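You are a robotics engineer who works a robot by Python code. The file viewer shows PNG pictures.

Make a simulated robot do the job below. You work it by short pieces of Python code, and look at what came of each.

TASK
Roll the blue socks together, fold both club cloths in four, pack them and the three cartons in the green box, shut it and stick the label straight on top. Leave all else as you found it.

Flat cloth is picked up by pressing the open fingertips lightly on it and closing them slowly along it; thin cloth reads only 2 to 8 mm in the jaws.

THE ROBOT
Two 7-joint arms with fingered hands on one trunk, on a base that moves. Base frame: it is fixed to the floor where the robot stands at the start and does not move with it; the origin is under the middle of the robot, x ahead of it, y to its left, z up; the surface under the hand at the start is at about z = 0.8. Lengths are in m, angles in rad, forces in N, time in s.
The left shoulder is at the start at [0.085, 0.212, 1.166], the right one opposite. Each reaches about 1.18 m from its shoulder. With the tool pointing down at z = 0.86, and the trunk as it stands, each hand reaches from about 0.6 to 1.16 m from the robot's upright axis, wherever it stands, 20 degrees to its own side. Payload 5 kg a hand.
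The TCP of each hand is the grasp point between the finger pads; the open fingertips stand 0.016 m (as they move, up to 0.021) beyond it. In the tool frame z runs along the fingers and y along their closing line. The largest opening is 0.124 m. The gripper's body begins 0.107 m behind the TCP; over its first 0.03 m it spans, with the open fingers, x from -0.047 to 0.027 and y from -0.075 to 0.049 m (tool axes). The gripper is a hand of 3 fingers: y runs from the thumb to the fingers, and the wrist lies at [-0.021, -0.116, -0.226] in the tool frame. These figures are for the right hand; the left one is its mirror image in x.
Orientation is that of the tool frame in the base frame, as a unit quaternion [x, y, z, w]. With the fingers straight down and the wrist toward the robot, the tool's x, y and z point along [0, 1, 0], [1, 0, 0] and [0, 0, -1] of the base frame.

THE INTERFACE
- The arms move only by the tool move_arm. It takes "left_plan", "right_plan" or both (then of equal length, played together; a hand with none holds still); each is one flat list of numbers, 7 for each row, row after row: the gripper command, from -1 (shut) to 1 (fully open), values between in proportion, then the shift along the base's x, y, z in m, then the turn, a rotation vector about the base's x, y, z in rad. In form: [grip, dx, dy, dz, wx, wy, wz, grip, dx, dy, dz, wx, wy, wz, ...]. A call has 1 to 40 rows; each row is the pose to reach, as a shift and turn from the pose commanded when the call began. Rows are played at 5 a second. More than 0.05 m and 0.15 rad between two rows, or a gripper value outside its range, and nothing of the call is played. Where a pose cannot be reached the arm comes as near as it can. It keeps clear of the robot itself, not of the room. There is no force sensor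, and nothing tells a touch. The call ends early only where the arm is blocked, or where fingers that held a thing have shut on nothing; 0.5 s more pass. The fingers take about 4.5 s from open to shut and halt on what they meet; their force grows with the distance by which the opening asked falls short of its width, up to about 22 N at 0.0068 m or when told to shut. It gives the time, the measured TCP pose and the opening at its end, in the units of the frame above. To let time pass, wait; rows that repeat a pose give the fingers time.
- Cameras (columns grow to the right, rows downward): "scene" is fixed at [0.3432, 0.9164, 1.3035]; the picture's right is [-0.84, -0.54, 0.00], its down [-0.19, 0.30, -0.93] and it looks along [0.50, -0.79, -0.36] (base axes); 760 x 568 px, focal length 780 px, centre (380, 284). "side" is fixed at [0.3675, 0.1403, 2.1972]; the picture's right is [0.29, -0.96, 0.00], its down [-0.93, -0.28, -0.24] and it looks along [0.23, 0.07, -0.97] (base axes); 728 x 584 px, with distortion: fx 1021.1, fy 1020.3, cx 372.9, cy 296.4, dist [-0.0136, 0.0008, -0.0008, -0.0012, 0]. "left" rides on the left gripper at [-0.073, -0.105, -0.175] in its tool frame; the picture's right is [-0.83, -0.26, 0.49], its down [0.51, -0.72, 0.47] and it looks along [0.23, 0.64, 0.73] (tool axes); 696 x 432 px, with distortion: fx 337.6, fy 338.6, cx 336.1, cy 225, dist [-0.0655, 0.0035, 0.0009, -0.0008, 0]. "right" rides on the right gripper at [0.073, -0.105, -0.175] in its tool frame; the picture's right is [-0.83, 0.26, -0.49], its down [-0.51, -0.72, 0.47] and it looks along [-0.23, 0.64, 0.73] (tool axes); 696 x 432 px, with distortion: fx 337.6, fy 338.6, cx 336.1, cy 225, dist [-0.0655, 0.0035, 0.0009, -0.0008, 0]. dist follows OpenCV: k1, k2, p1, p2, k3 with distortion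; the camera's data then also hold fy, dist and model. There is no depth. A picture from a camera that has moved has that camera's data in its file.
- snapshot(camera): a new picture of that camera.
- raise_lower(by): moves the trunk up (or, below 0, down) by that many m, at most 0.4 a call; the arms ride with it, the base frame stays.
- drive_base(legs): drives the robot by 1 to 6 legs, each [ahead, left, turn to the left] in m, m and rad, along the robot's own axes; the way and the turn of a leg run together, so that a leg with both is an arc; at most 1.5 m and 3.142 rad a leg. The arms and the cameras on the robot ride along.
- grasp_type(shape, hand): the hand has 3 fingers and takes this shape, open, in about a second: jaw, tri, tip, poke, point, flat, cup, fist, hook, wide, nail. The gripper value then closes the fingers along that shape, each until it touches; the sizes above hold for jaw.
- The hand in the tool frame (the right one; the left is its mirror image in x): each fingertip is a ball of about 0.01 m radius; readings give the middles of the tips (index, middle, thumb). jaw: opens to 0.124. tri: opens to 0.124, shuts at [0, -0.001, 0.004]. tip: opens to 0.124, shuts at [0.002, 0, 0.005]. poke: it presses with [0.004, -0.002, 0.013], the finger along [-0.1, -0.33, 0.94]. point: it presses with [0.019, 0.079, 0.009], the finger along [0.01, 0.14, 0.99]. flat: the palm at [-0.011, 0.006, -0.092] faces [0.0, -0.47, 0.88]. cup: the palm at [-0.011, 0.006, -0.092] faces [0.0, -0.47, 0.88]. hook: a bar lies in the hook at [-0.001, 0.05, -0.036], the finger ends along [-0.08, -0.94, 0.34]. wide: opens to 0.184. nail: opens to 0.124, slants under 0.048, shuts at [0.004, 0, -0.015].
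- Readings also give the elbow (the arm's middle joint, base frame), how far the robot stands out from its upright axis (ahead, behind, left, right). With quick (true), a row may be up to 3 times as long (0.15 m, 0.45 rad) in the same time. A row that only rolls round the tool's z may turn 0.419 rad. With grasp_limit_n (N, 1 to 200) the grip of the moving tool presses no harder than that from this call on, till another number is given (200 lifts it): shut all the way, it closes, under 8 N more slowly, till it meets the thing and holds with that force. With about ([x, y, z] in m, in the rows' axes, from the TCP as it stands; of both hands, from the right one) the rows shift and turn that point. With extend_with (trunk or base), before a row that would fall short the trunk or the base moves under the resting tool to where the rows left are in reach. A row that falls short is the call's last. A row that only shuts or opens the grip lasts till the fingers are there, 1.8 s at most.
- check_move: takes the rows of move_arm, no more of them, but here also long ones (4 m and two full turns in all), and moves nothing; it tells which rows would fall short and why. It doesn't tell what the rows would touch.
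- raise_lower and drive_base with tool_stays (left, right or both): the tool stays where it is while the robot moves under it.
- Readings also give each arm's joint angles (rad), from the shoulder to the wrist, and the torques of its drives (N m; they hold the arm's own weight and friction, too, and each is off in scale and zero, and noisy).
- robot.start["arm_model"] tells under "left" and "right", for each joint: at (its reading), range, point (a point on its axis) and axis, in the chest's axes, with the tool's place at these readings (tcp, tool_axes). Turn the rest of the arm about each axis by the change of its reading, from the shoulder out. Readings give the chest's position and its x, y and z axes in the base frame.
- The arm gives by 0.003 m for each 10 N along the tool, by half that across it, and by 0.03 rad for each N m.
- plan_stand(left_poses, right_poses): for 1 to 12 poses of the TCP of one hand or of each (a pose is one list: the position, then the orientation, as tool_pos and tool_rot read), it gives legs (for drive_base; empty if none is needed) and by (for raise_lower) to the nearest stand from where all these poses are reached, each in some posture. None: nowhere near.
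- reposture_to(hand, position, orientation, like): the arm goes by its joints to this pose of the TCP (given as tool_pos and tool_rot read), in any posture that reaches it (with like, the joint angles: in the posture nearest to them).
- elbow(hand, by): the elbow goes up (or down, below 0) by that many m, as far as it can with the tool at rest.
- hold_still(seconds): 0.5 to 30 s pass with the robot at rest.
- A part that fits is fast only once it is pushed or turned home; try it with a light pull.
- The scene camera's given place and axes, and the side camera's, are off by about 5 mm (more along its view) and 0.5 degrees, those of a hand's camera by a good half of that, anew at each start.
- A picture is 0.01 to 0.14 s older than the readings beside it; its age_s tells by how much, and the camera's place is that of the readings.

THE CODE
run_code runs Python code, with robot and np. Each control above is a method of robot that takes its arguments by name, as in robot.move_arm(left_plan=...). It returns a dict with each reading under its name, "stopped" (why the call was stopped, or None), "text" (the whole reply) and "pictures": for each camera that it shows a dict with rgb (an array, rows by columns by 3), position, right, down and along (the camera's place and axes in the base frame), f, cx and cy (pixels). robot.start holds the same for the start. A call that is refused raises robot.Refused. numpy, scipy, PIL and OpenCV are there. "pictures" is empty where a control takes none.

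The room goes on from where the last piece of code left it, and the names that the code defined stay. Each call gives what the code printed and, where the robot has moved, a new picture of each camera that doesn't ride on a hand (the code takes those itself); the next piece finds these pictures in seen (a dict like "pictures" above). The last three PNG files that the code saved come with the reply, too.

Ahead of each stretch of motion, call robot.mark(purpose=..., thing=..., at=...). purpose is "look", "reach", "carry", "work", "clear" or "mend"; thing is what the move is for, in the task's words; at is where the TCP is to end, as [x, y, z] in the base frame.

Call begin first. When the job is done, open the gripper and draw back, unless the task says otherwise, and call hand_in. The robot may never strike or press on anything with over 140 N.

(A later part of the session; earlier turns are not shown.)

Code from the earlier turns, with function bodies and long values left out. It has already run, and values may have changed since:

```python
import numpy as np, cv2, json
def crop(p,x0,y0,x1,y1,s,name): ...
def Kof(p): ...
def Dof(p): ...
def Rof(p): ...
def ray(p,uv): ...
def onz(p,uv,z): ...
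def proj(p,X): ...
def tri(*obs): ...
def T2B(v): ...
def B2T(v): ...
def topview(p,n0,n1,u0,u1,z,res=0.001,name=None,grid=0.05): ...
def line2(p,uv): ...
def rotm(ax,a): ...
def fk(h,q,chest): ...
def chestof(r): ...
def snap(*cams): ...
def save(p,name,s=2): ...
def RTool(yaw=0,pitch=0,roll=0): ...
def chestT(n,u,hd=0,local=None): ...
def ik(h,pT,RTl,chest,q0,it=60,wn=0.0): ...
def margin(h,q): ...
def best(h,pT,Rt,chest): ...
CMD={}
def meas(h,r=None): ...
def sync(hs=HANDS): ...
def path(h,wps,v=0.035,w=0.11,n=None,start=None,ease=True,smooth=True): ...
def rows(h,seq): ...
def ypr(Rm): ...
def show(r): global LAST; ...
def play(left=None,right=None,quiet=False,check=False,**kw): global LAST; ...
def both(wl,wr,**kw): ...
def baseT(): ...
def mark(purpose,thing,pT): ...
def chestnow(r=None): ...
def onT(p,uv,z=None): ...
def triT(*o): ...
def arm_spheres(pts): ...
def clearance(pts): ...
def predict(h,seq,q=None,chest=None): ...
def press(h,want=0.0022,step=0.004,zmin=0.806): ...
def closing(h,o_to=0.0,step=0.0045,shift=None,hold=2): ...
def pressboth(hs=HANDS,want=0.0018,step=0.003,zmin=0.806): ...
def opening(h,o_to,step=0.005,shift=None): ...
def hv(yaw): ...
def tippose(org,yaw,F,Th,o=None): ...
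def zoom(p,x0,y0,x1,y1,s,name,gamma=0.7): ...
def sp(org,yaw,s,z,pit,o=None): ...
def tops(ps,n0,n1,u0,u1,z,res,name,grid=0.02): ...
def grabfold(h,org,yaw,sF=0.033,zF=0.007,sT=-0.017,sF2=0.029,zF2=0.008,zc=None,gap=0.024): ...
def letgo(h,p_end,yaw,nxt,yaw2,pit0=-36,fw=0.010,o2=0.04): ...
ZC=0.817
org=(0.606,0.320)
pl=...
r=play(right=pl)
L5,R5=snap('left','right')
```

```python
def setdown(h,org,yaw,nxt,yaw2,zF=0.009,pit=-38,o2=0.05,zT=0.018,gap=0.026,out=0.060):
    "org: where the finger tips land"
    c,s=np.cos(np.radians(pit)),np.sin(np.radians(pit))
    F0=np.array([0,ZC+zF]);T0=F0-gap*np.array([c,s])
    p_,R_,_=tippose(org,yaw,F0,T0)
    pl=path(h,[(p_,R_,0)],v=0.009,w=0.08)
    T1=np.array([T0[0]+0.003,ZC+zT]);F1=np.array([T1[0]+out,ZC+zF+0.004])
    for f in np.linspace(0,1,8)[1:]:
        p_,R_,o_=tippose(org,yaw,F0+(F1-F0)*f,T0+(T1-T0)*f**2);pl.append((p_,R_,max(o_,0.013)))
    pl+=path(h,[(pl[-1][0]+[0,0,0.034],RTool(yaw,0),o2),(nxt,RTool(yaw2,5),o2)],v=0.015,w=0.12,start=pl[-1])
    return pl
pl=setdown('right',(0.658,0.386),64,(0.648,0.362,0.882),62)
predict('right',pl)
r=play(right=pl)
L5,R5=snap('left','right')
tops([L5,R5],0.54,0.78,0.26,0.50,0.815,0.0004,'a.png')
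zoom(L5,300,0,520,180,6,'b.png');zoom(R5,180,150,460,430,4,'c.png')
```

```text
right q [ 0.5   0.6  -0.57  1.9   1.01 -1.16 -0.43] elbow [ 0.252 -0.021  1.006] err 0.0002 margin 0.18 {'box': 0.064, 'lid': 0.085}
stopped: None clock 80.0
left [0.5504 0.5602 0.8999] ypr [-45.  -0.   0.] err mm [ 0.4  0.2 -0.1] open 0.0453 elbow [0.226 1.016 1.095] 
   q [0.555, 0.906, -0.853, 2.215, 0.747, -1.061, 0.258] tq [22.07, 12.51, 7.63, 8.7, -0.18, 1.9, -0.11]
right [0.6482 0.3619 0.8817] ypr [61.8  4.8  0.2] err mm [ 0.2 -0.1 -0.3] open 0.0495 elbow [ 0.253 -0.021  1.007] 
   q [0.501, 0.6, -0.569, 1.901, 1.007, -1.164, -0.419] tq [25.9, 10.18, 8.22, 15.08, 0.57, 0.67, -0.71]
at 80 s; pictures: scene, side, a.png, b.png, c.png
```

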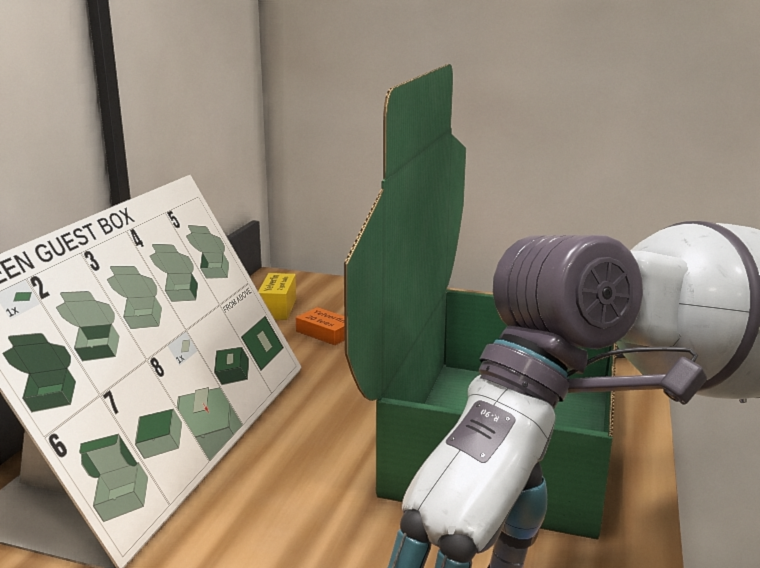

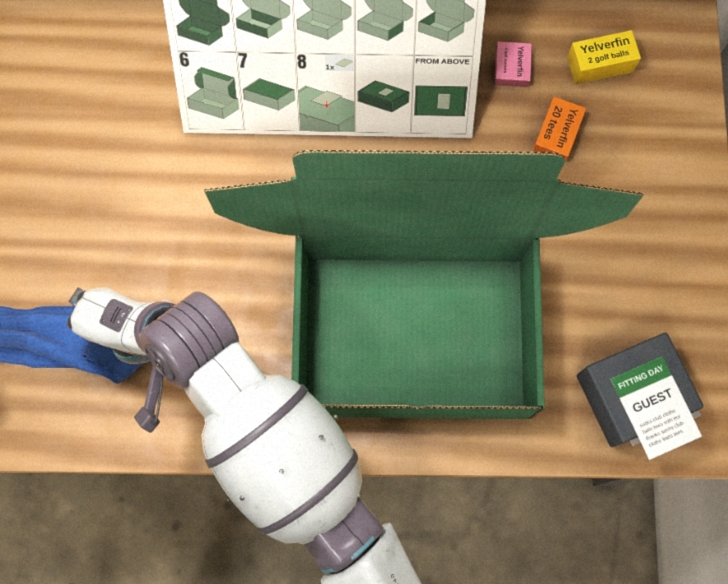

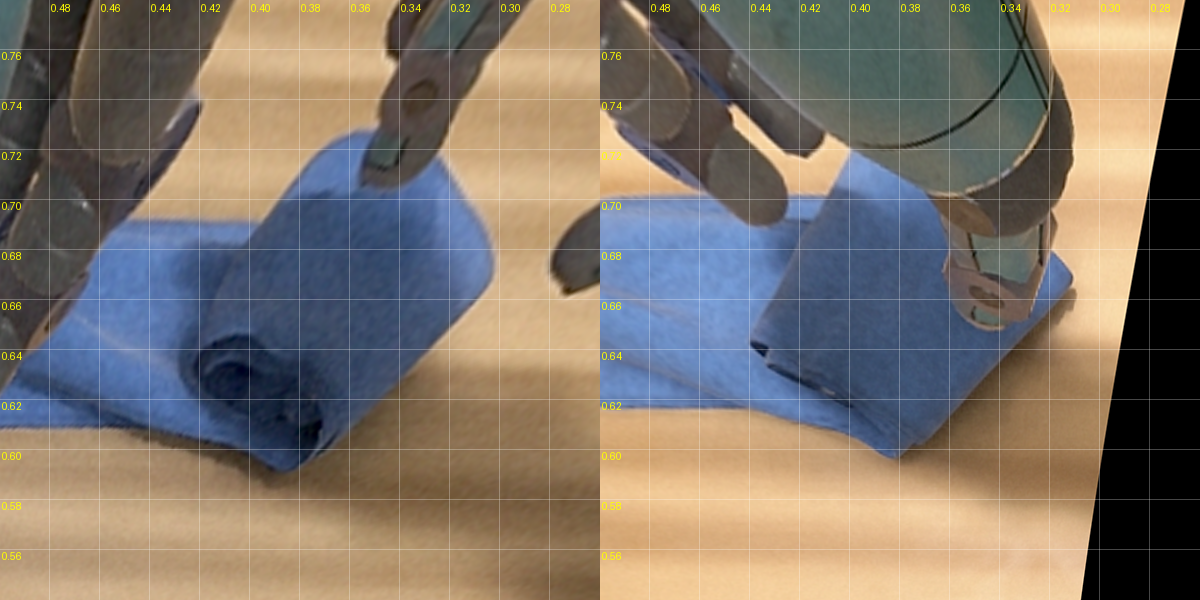

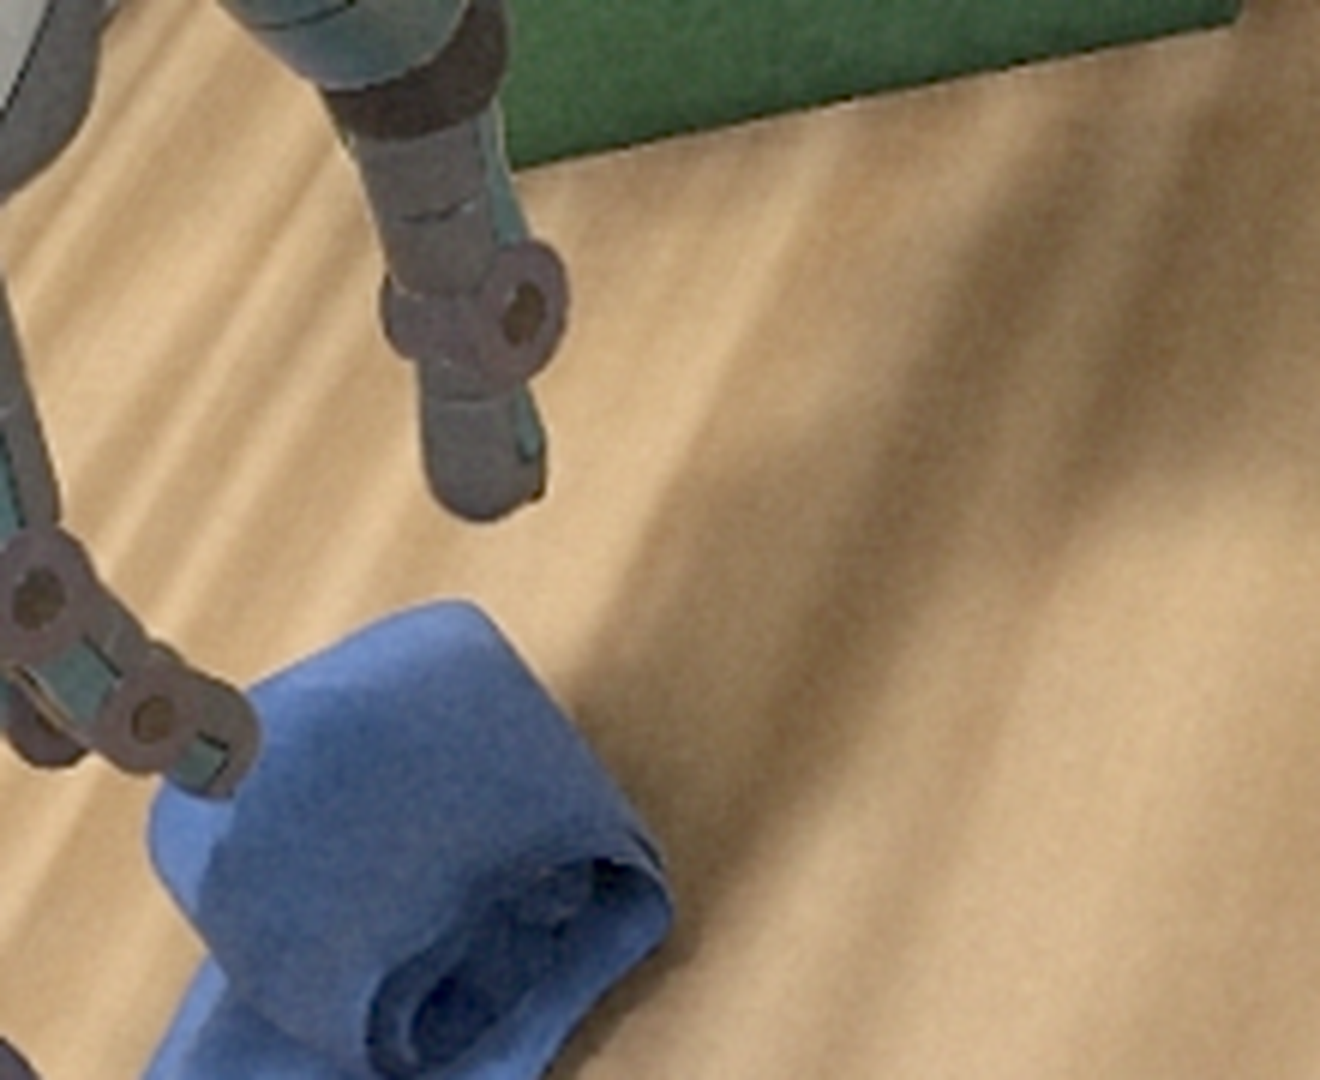

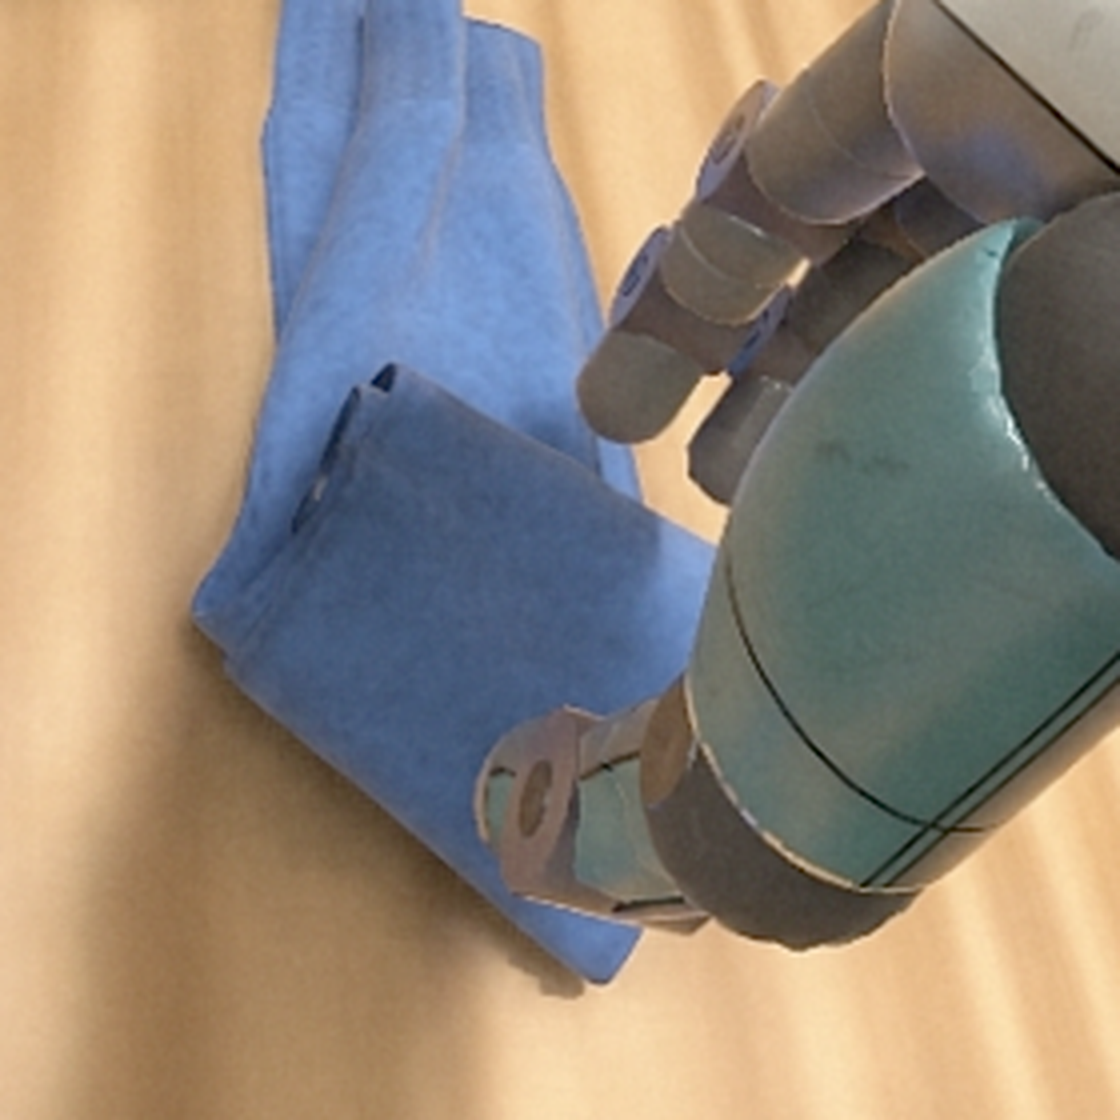

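```python
org=(0.634,0.347)
pl=grabfold('right',org,57,sF=0.083,zF=0.011,sT=-0.017,sF2=0.022,zF2=0.008)
pl=[(p,Rm,pl[6][2] if False else o) for p,Rm,o in pl]
# open on the way, above the roll
a=tippose(org,57,(0.083,ZC+0.011),(-0.017,ZC))
pre=path('right',[(a[0]+[0,0,0.045],a[1],a[2])],n=5)
CM=CMD['right'];CMD['right']=list(pre[-1]);pl=pre+grabfold('right',org,57,sF=0.083,zF=0.011,sT=-0.017,sF2=0.022,zF2=0.008);CMD['right']=CM
predict('right',pl)
r=play(right=pl);print(r['right_fingertips'])
L5,R5=snap('left','right');zoom(L5,300,20,520,200,6,'b.png');zoom(R5,180,150,460,430,4,'c.png')
```

```text
right q [ 0.3   0.62 -0.5   1.86  1.11 -0.81 -0.59] elbow [ 0.176 -0.031  0.986] err 0.0002 margin 0.61 {'box': 0.033, 'lid': 0.105}
stopped: None clock 85.9
left [0.5505 0.5604 0.8998] ypr [-45.   -0.1   0.1] err mm [ 0.5  0.4 -0.2] open 0.0453 elbow [0.226 1.016 1.096] 
   q [0.555, 0.906, -0.855, 2.213, 0.747, -1.061, 0.258] tq [21.16, 11.96, 7.71, 8.7, -0.14, 1.99, -0.11]
right [0.6396 0.3554 0.8247] ypr [57.1 18.4 -0.2] err mm [ 0.4  0.4 -0.9] open 0.0189 elbow [ 0.175 -0.03   0.986] 
   q [0.297, 0.618, -0.494, 1.859, 1.103, -0.812, -0.599] tq [21.15, 12.39, 7.76, 16.45, 0.49, 0.73, -0.63]
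[[0.0084, 0.0189, 0.0044], [-0.0153, 0.018, 0.0037], [0.0011, -0.0103, 0.0006]]
at 86 s; pictures: scene, side, b.png, c.png
```

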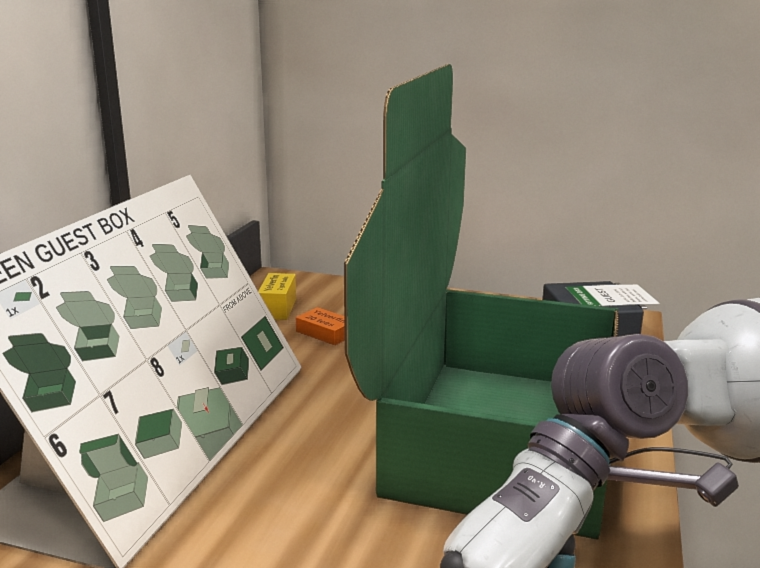

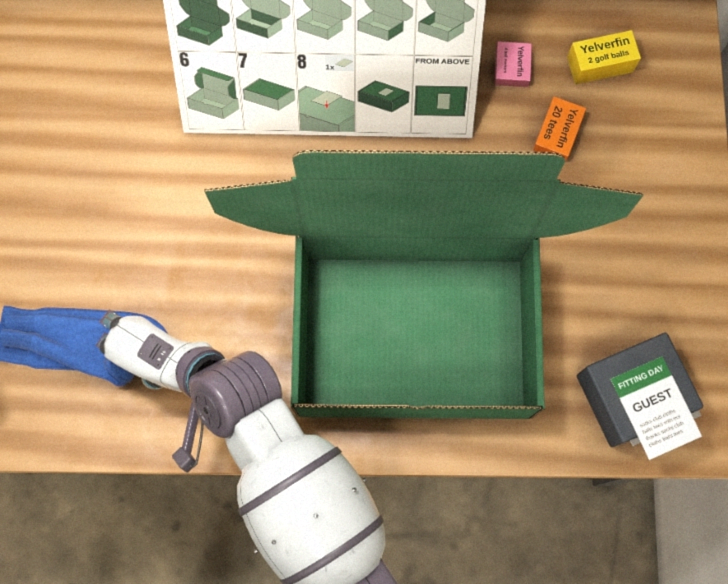

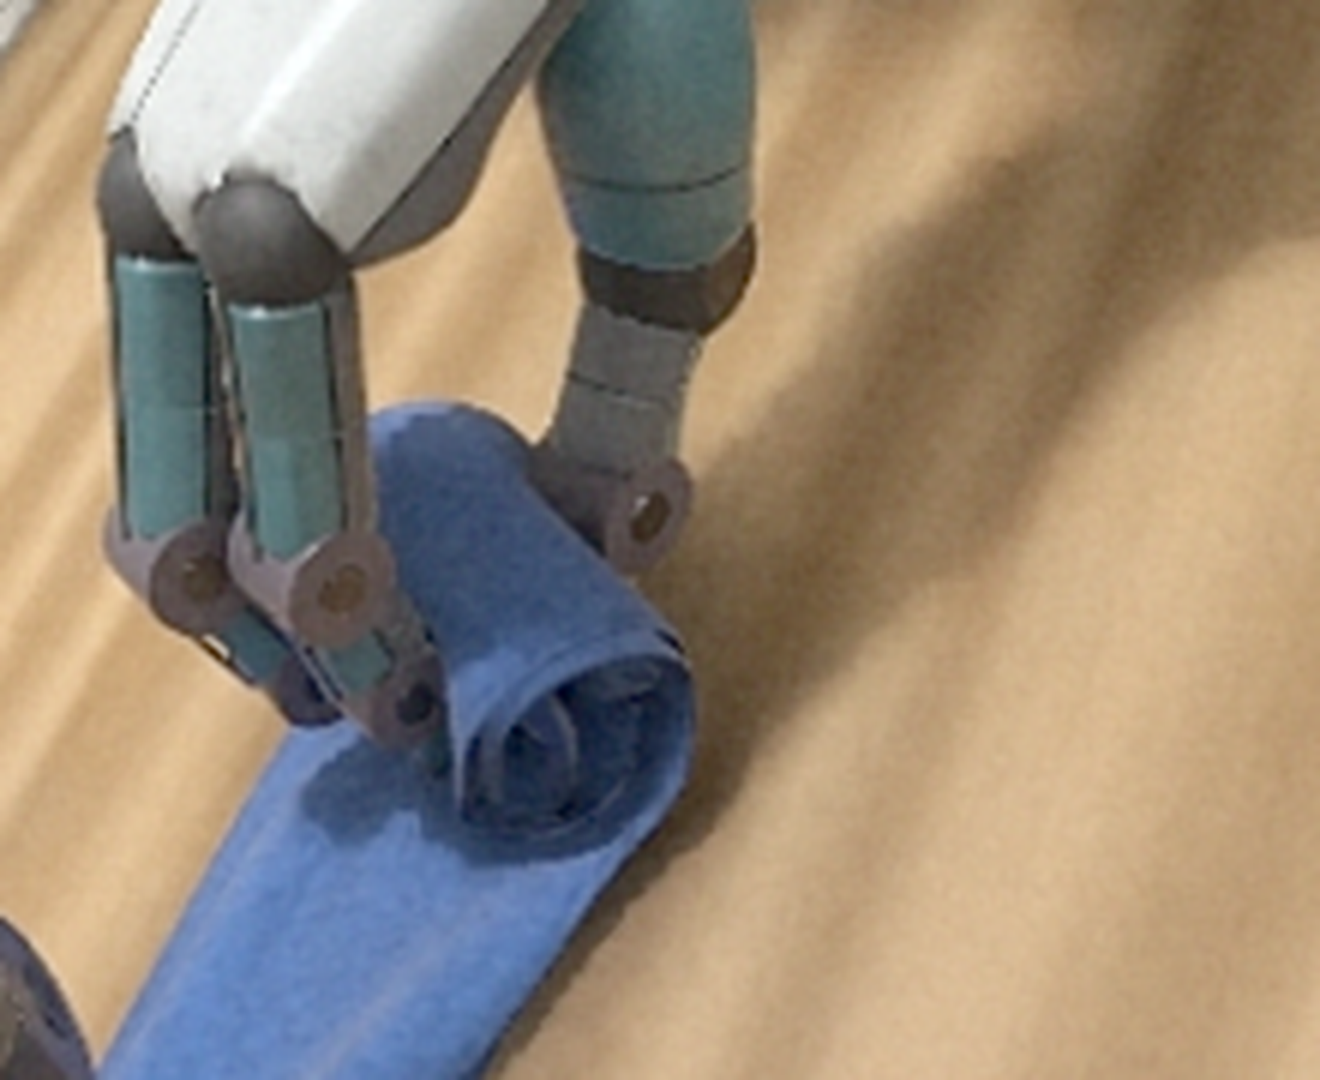

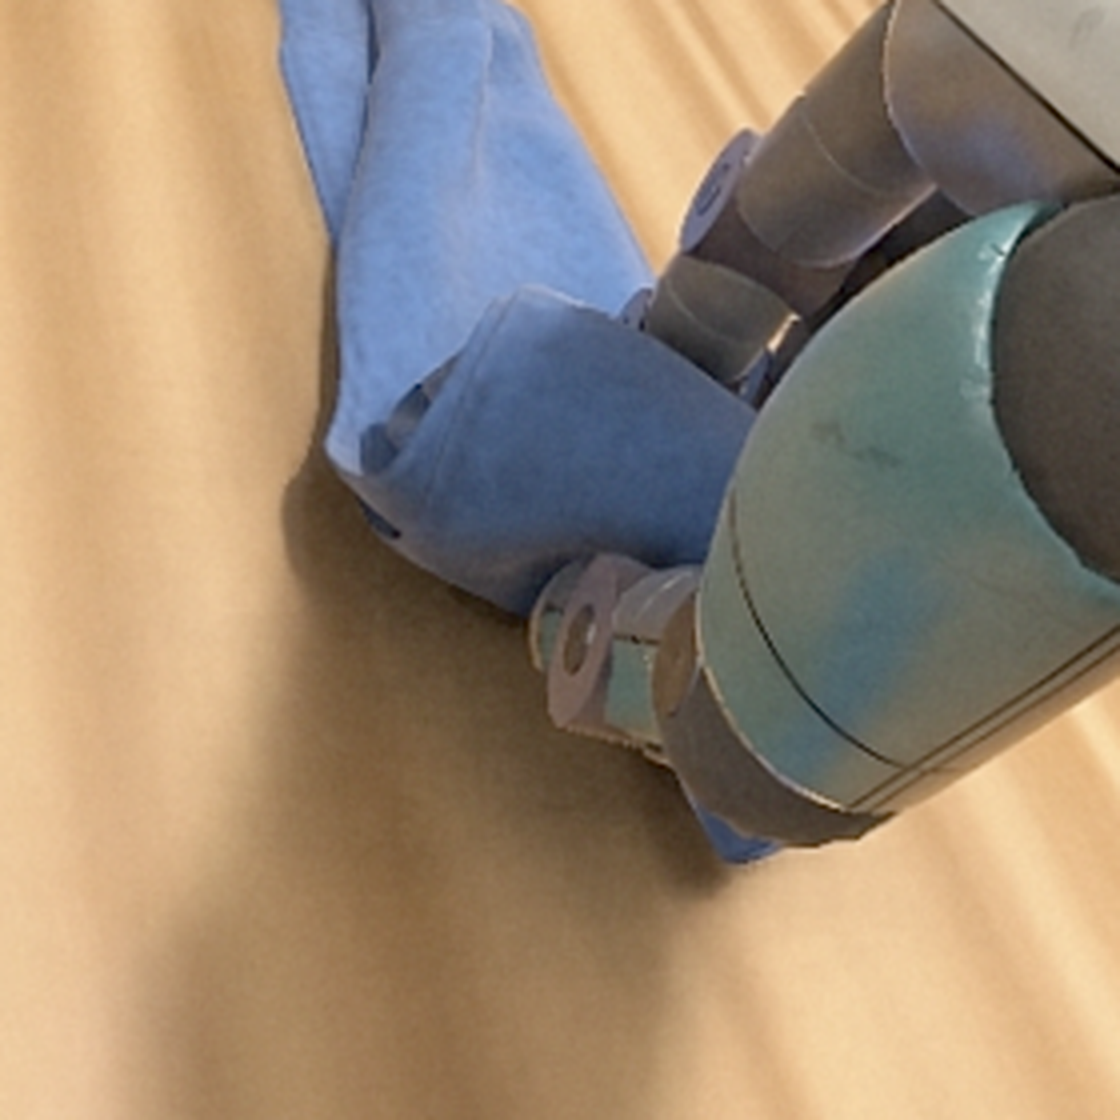

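```python
def setdown2(h,org,yaw,nxt,yaw2,zF=0.010,pit=-42,o2=0.06,zT=0.027,gap=0.036,push=0.028,out=0.066):
    c,s=np.cos(np.radians(pit)),np.sin(np.radians(pit))
    F0=np.array([0,ZC+zF]);T0=F0-gap*np.array([c,s])
    p_,R_,_=tippose(org,yaw,F0,T0)
    pl=[(p_,R_,0)]
    T1=np.array([T0[0]+push*0.45,ZC+zT+0.003]);F1=np.array([T1[0]+out,ZC+zF+0.010])
    for f in np.linspace(0,1,8)[1:]:
        p_,R_,o_=tippose(org,yaw,F0+(F1-F0)*f,T0+(T1-T0)*f**2);pl.append((p_,R_,max(o_,0.02)))
    T2=np.array([T0[0]+push,ZC+zT]);F2=np.array([T2[0]+out+0.004,ZC+zT])
    for f in (0.33,0.67,1):
        pl.append(tippose(org,yaw,F1+(F2-F1)*f,T1+(T2-T1)*f))
    pl+=path(h,[(pl[-1][0]+[0,0,0.034],RTool(yaw,0),o2),(nxt,RTool(yaw2,5),o2)],v=0.015,w=0.12,start=pl[-1])
    return pl
tail=setdown2('right',(0.654,0.402),82,(0.655,0.405,0.888),84)
print(tail[0][0],ypr(tail[0][1]))
pl=path('right',[((0.642,0.361,0.838),RTool(61,5),0),((0.649,0.378,0.848),RTool(73,-22),0),tail[0]],v=0.012,w=0.10)+tail[1:]
pL=path('left',[((0.52,0.70,0.93),RTool(-25),None)],v=0.025)
predict('right',pl);predict('left',pL)
r=play(right=pl,left=pL)
L5,R5=snap('left','right')
tops([L5,R5],0.54,0.78,0.34,0.58,0.82,0.0004,'a.png')
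def zoomat(p,X,name,w=100,h=80,s=6,gamma=0.7):
    uv=proj(p,T2B(X));x,y=int(uv[0]),int(uv[1]);zoom(p,x-w,y-h,x+w,y+h,s,name,gamma)
zoomat(L5,(0.655,0.44,0.82),'b.png');zoom(R5,180,150,460,430,4,'c.png')
```

```text
[0.6527 0.3925 0.8417] [ 82. -42.   0.]
right q [ 0.64  0.52 -0.65  1.75  1.24 -1.3  -0.79] elbow [0.31  0.013 1.017] err 0.0002 margin 0.23 {'box': 0.049, 'lid': 0.052}
left q [ 0.33  1.24 -0.66  2.34  0.66 -0.94  0.62] elbow [0.137 1.102 1.207] err 0.0 margin 0.17 {}
stopped: None clock 92.3
left [0.5203 0.7004 0.9299] ypr [-25.   -0.1   0.1] err mm [ 0.3  0.4 -0.1] open 0.0453 elbow [0.137 1.101 1.206] 
   q [0.323, 1.236, -0.649, 2.34, 0.665, -0.946, 0.618] tq [16.33, 18.09, 7.16, 7.11, -0.51, 1.69, -0.15]
right [0.6552 0.4058 0.8873] ypr [84.   5.1  0.1] err mm [ 0.2  0.8 -0.7] open 0.0588 elbow [0.31  0.014 1.017] 
   q [0.641, 0.524, -0.653, 1.751, 1.239, -1.293, -0.789] tq [29.57, 7.37, 8.8, 15.59, 0.99, 0.5, -0.73]
at 92 s; pictures: scene, side, a.png, b.png, c.png
```

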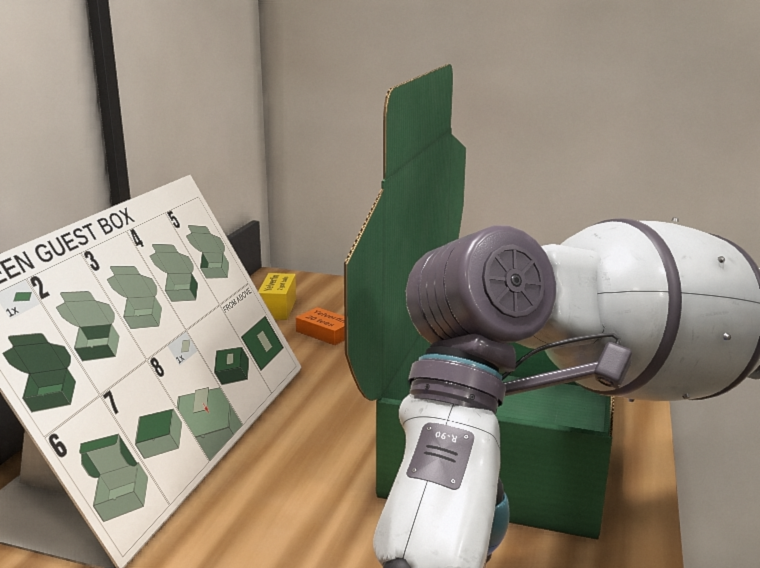

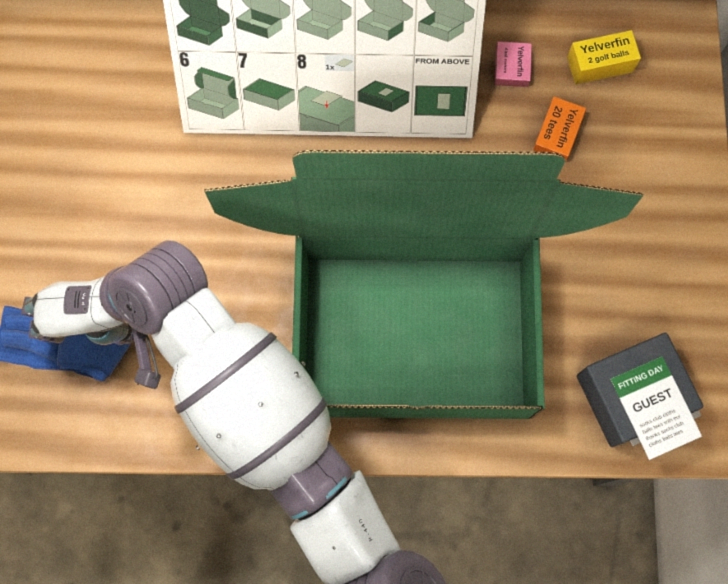

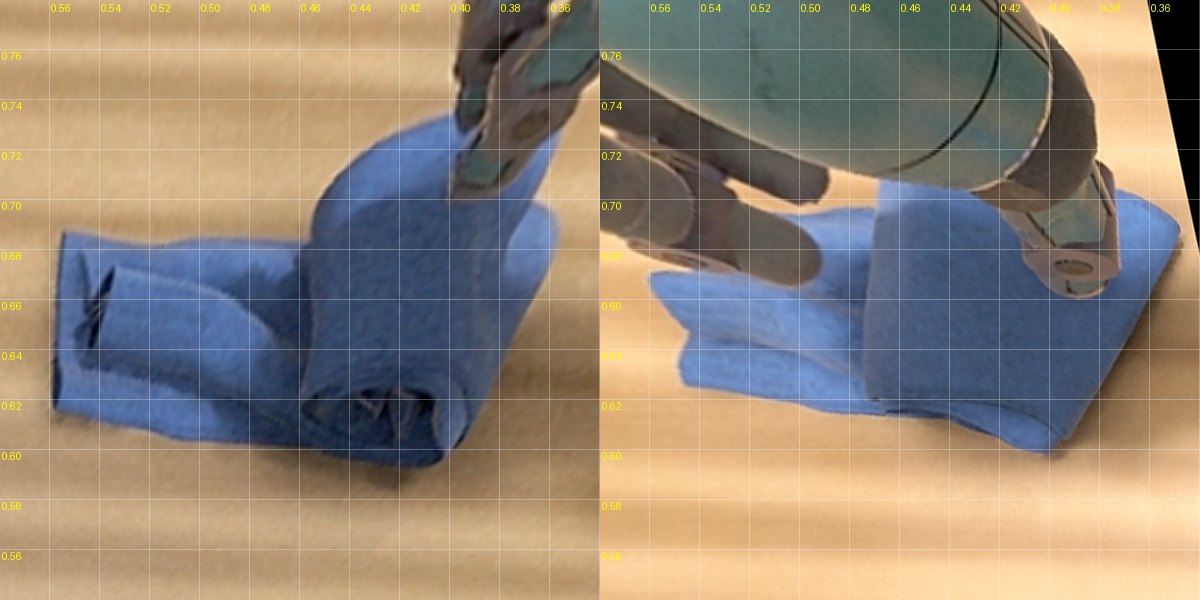

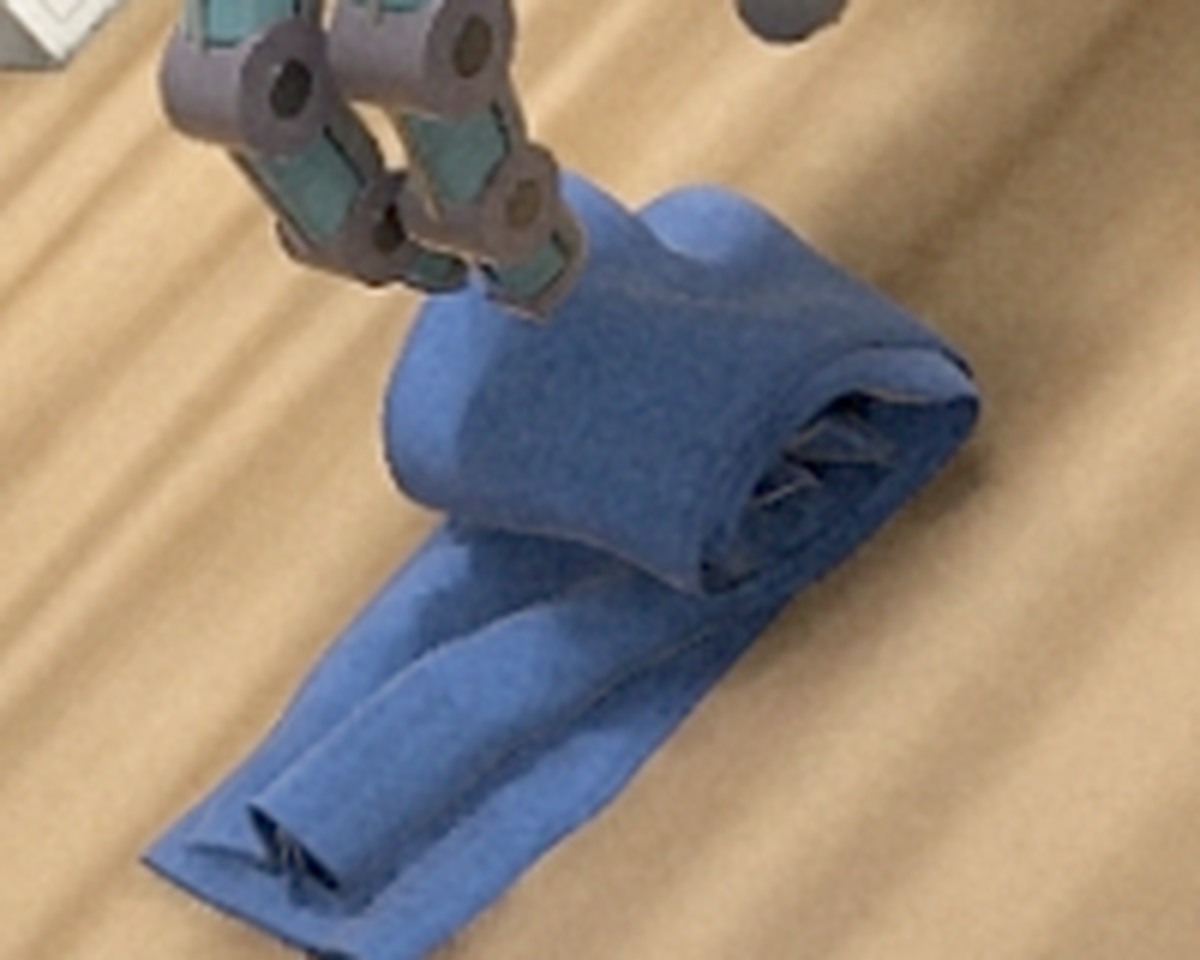

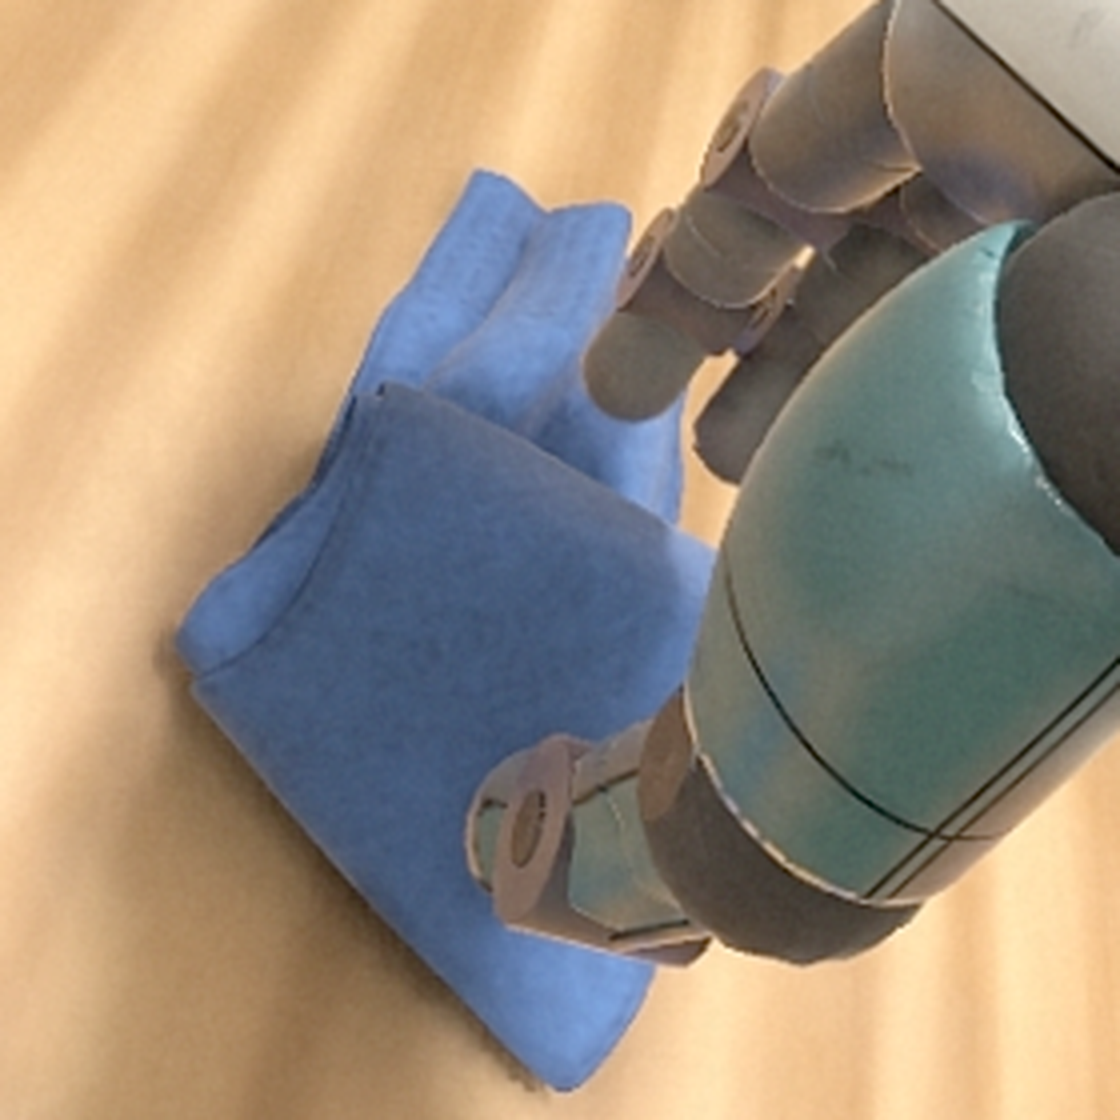

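```python
def grab2(h,org,yaw,sF,zF,sT,sF2,zF2,up=0.045,gap=0.024):
    a=tippose(org,yaw,(sF,ZC+zF),(sT,ZC))
    n=max(3,int(np.ceil(abs(a[2]-CMD[h][2])/0.0055))-3)
    pre=path(h,[(a[0]+[0,0,up],a[1],a[2])],n=n)
    CM=CMD[h];CMD[h]=list(pre[-1]);pl=pre+grabfold(h,org,yaw,sF=sF,zF=zF,sT=sT,sF2=sF2,zF2=zF2,gap=gap);CMD[h]=CM
    return pl
org=(0.648,0.371)
pl=grab2('right',org,78,0.112,0.016,-0.017,0.042,0.009,gap=0.030)
predict('right',pl);print(len(pl),pl[-1][0],ypr(pl[-1][1]))
```

```text
right q [ 0.47  0.53 -0.56  1.68  1.35 -1.07 -0.97] elbow [0.249 0.01  0.986] err 0.0002 margin 0.72 {'table': 0.116, 'box': 0.019, 'lid': 0.054}
32 [0.6535 0.3971 0.8261] [78.  16.7  0. ]
at 92 s; pictures: none, as the robot has not moved
```

```python
pl=grab2('right',org,78,0.112,0.015,-0.017,0.042,0.006,gap=0.030)
predict('right',pl)
r=play(right=pl);print(r['right_fingertips'])
L5,R5=snap('left','right')
zoomat(L5,(0.655,0.44,0.82),'b.png');zoom(R5,180,150,460,430,4,'c.png')
```

```text
right q [ 0.51  0.53 -0.6   1.69  1.26 -1.11 -0.88] elbow [0.263 0.011 0.992] err 0.0002 margin 0.72 {'box': 0.03, 'lid': 0.054}
stopped: None clock 99.2
left [0.5204 0.7005 0.9298] ypr [-25.   -0.1   0.1] err mm [ 0.4  0.5 -0.2] open 0.0453 elbow [0.137 1.101 1.206] 
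   q [0.323, 1.236, -0.649, 2.34, 0.665, -0.946, 0.618] tq [16.13, 18.26, 7.39, 6.74, -0.42, 1.8, -0.21]
right [0.6539 0.3982 0.8238] ypr [77.9 11.  -0.1] err mm [ 0.3  0.7 -0.8] open 0.0186 elbow [0.263 0.013 0.99 ] 
   q [0.51, 0.52, -0.599, 1.695, 1.248, -1.121, -0.874] tq [27.12, 8.75, 7.72, 15.24, 0.63, 0.18, -0.65]
[[0.0084, 0.0174, 0.0042], [-0.0162, 0.0178, 0.0039], [0.0018, -0.0121, 0.0007]]
at 99 s; pictures: scene, side, b.png, c.png
```

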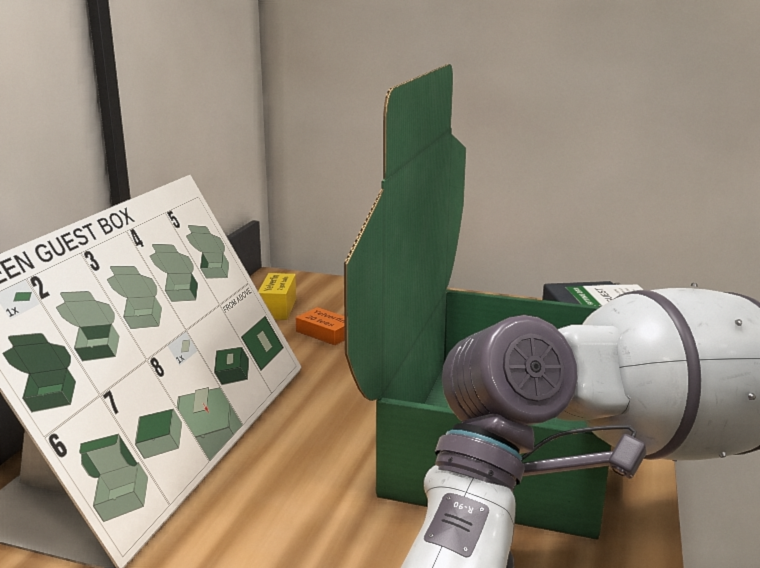

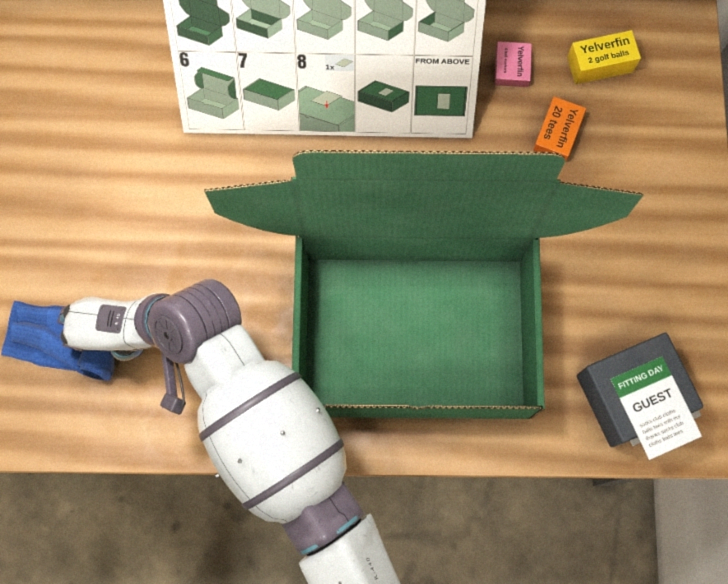

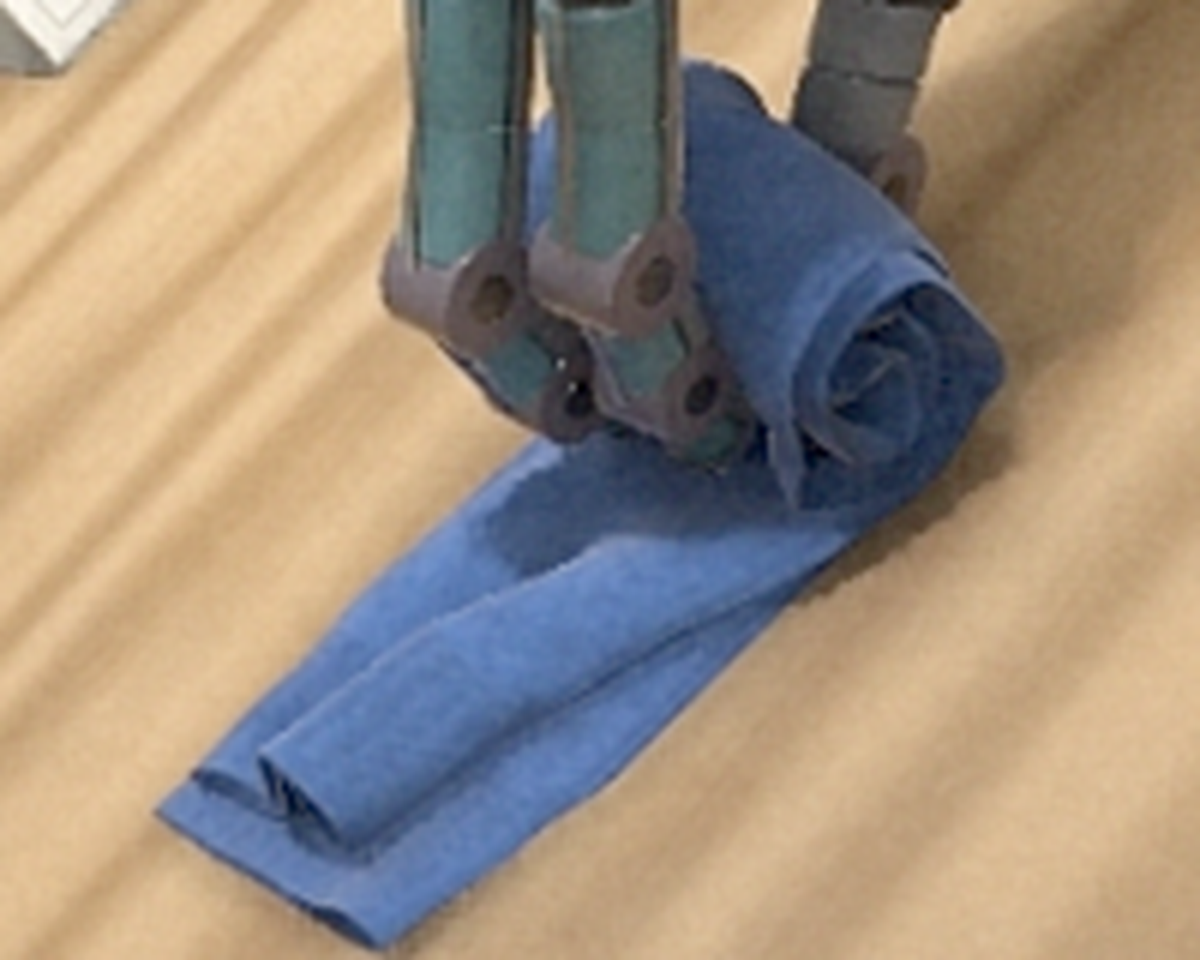

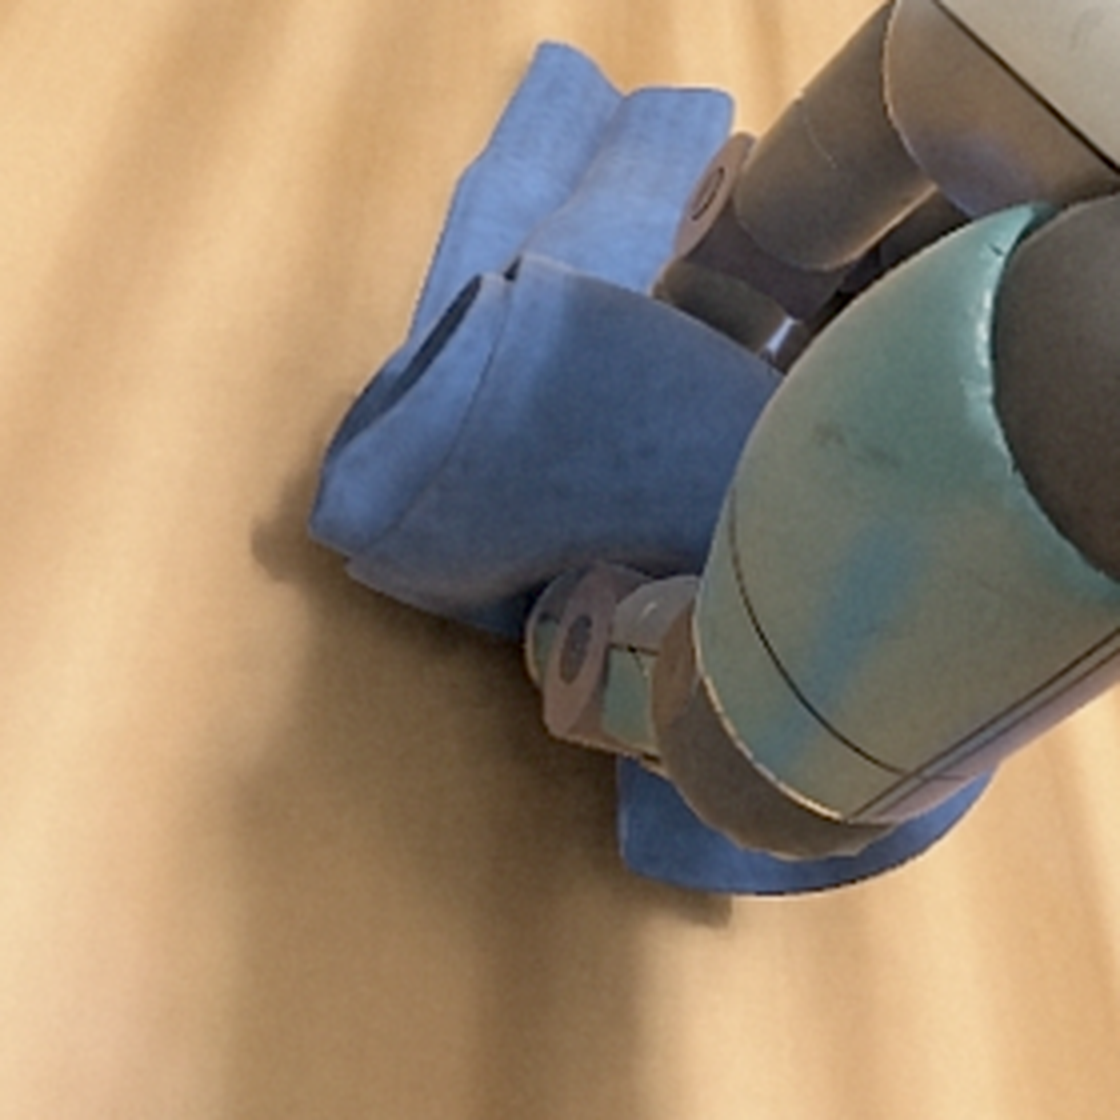

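```python
def setdown3(h,org,yaw,zF=0.012,pit=-42,zT=0.026,gap=0.036,push=0.07,out=0.066,lift=0.034):
    c,s=np.cos(np.radians(pit)),np.sin(np.radians(pit))
    F0=np.array([0,ZC+zF]);T0=F0-gap*np.array([c,s])
    p_,R_,_=tippose(org,yaw,F0,T0)
    pl=[(p_,R_,0)]
    T1=np.array([T0[0]+0.012,ZC+zT+0.005]);F1=np.array([T1[0]+out,ZC+zF+0.012])
    for f in np.linspace(0,1,8)[1:]:
        p_,R_,o_=tippose(org,yaw,F0+(F1-F0)*f,T0+(T1-T0)*f**2);pl.append((p_,R_,max(o_,0.02)))
    T2=np.array([T0[0]+push,ZC+zT]);F2=np.array([T2[0]+out,ZC+zT+0.006])
    n=int(np.ceil((push-0.012)/0.008))
    for f in np.linspace(0,1,n+1)[1:]:
        g=min(1,2.5*f)
        pl.append(tippose(org,yaw,(F1[0]+(F2[0]-F1[0])*f,F1[1]+(F2[1]-F1[1])*g),(T1[0]+(T2[0]-T1[0])*f,T1[1]+(T2[1]-T1[1])*g)))
    return pl
tail=setdown3('right',(0.659,0.431),82)
print(tail[0][0],ypr(tail[0][1]),tail[-1][0])
pl=path('right',[((0.654,0.402,0.836),RTool(79,-4),0),((0.656,0.411,0.845),RTool(81,-25),0),tail[0]],v=0.012,w=0.10)+tail[1:]
predict('right',pl)
r=play(right=pl)
L5,R5=snap('left','right')
tops([L5,R5],0.54,0.78,0.36,0.60,0.82,0.0004,'a.png')
zoomat(L5,(0.655,0.47,0.82),'b.png');zoom(R5,180,150,460,430,4,'c.png')
```

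```text
[0.6577 0.4215 0.8437] [ 82. -42.   0.] [0.6697 0.5071 0.8506]
right q [ 0.67  0.35 -0.73  1.63  1.09 -1.23 -0.73] elbow [0.334 0.092 0.994] err 0.0001 margin 0.22 {'box': 0.037, 'lid': 0.064}
stopped: None clock 105.1
left [0.5205 0.7004 0.9299] ypr [-25.1  -0.1   0.1] err mm [ 0.5  0.4 -0.1] open 0.0453 elbow [0.137 1.101 1.206] 
   q [0.323, 1.234, -0.649, 2.342, 0.665, -0.948, 0.618] tq [15.09, 18.91, 8.33, 6.5, -0.47, 1.91, -0.18]
right [0.6704 0.5075 0.8497] ypr [82.2  4.9 -0.1] err mm [ 0.7  0.4 -0.9] open 0.0426 elbow [0.335 0.093 0.994] 
   q [0.668, 0.349, -0.737, 1.63, 1.084, -1.232, -0.728] tq [31.07, 0.13, 7.55, 16.1, 0.79, 0.54, -0.71]
at 105 s; pictures: scene, side, a.png, b.png, c.png
```

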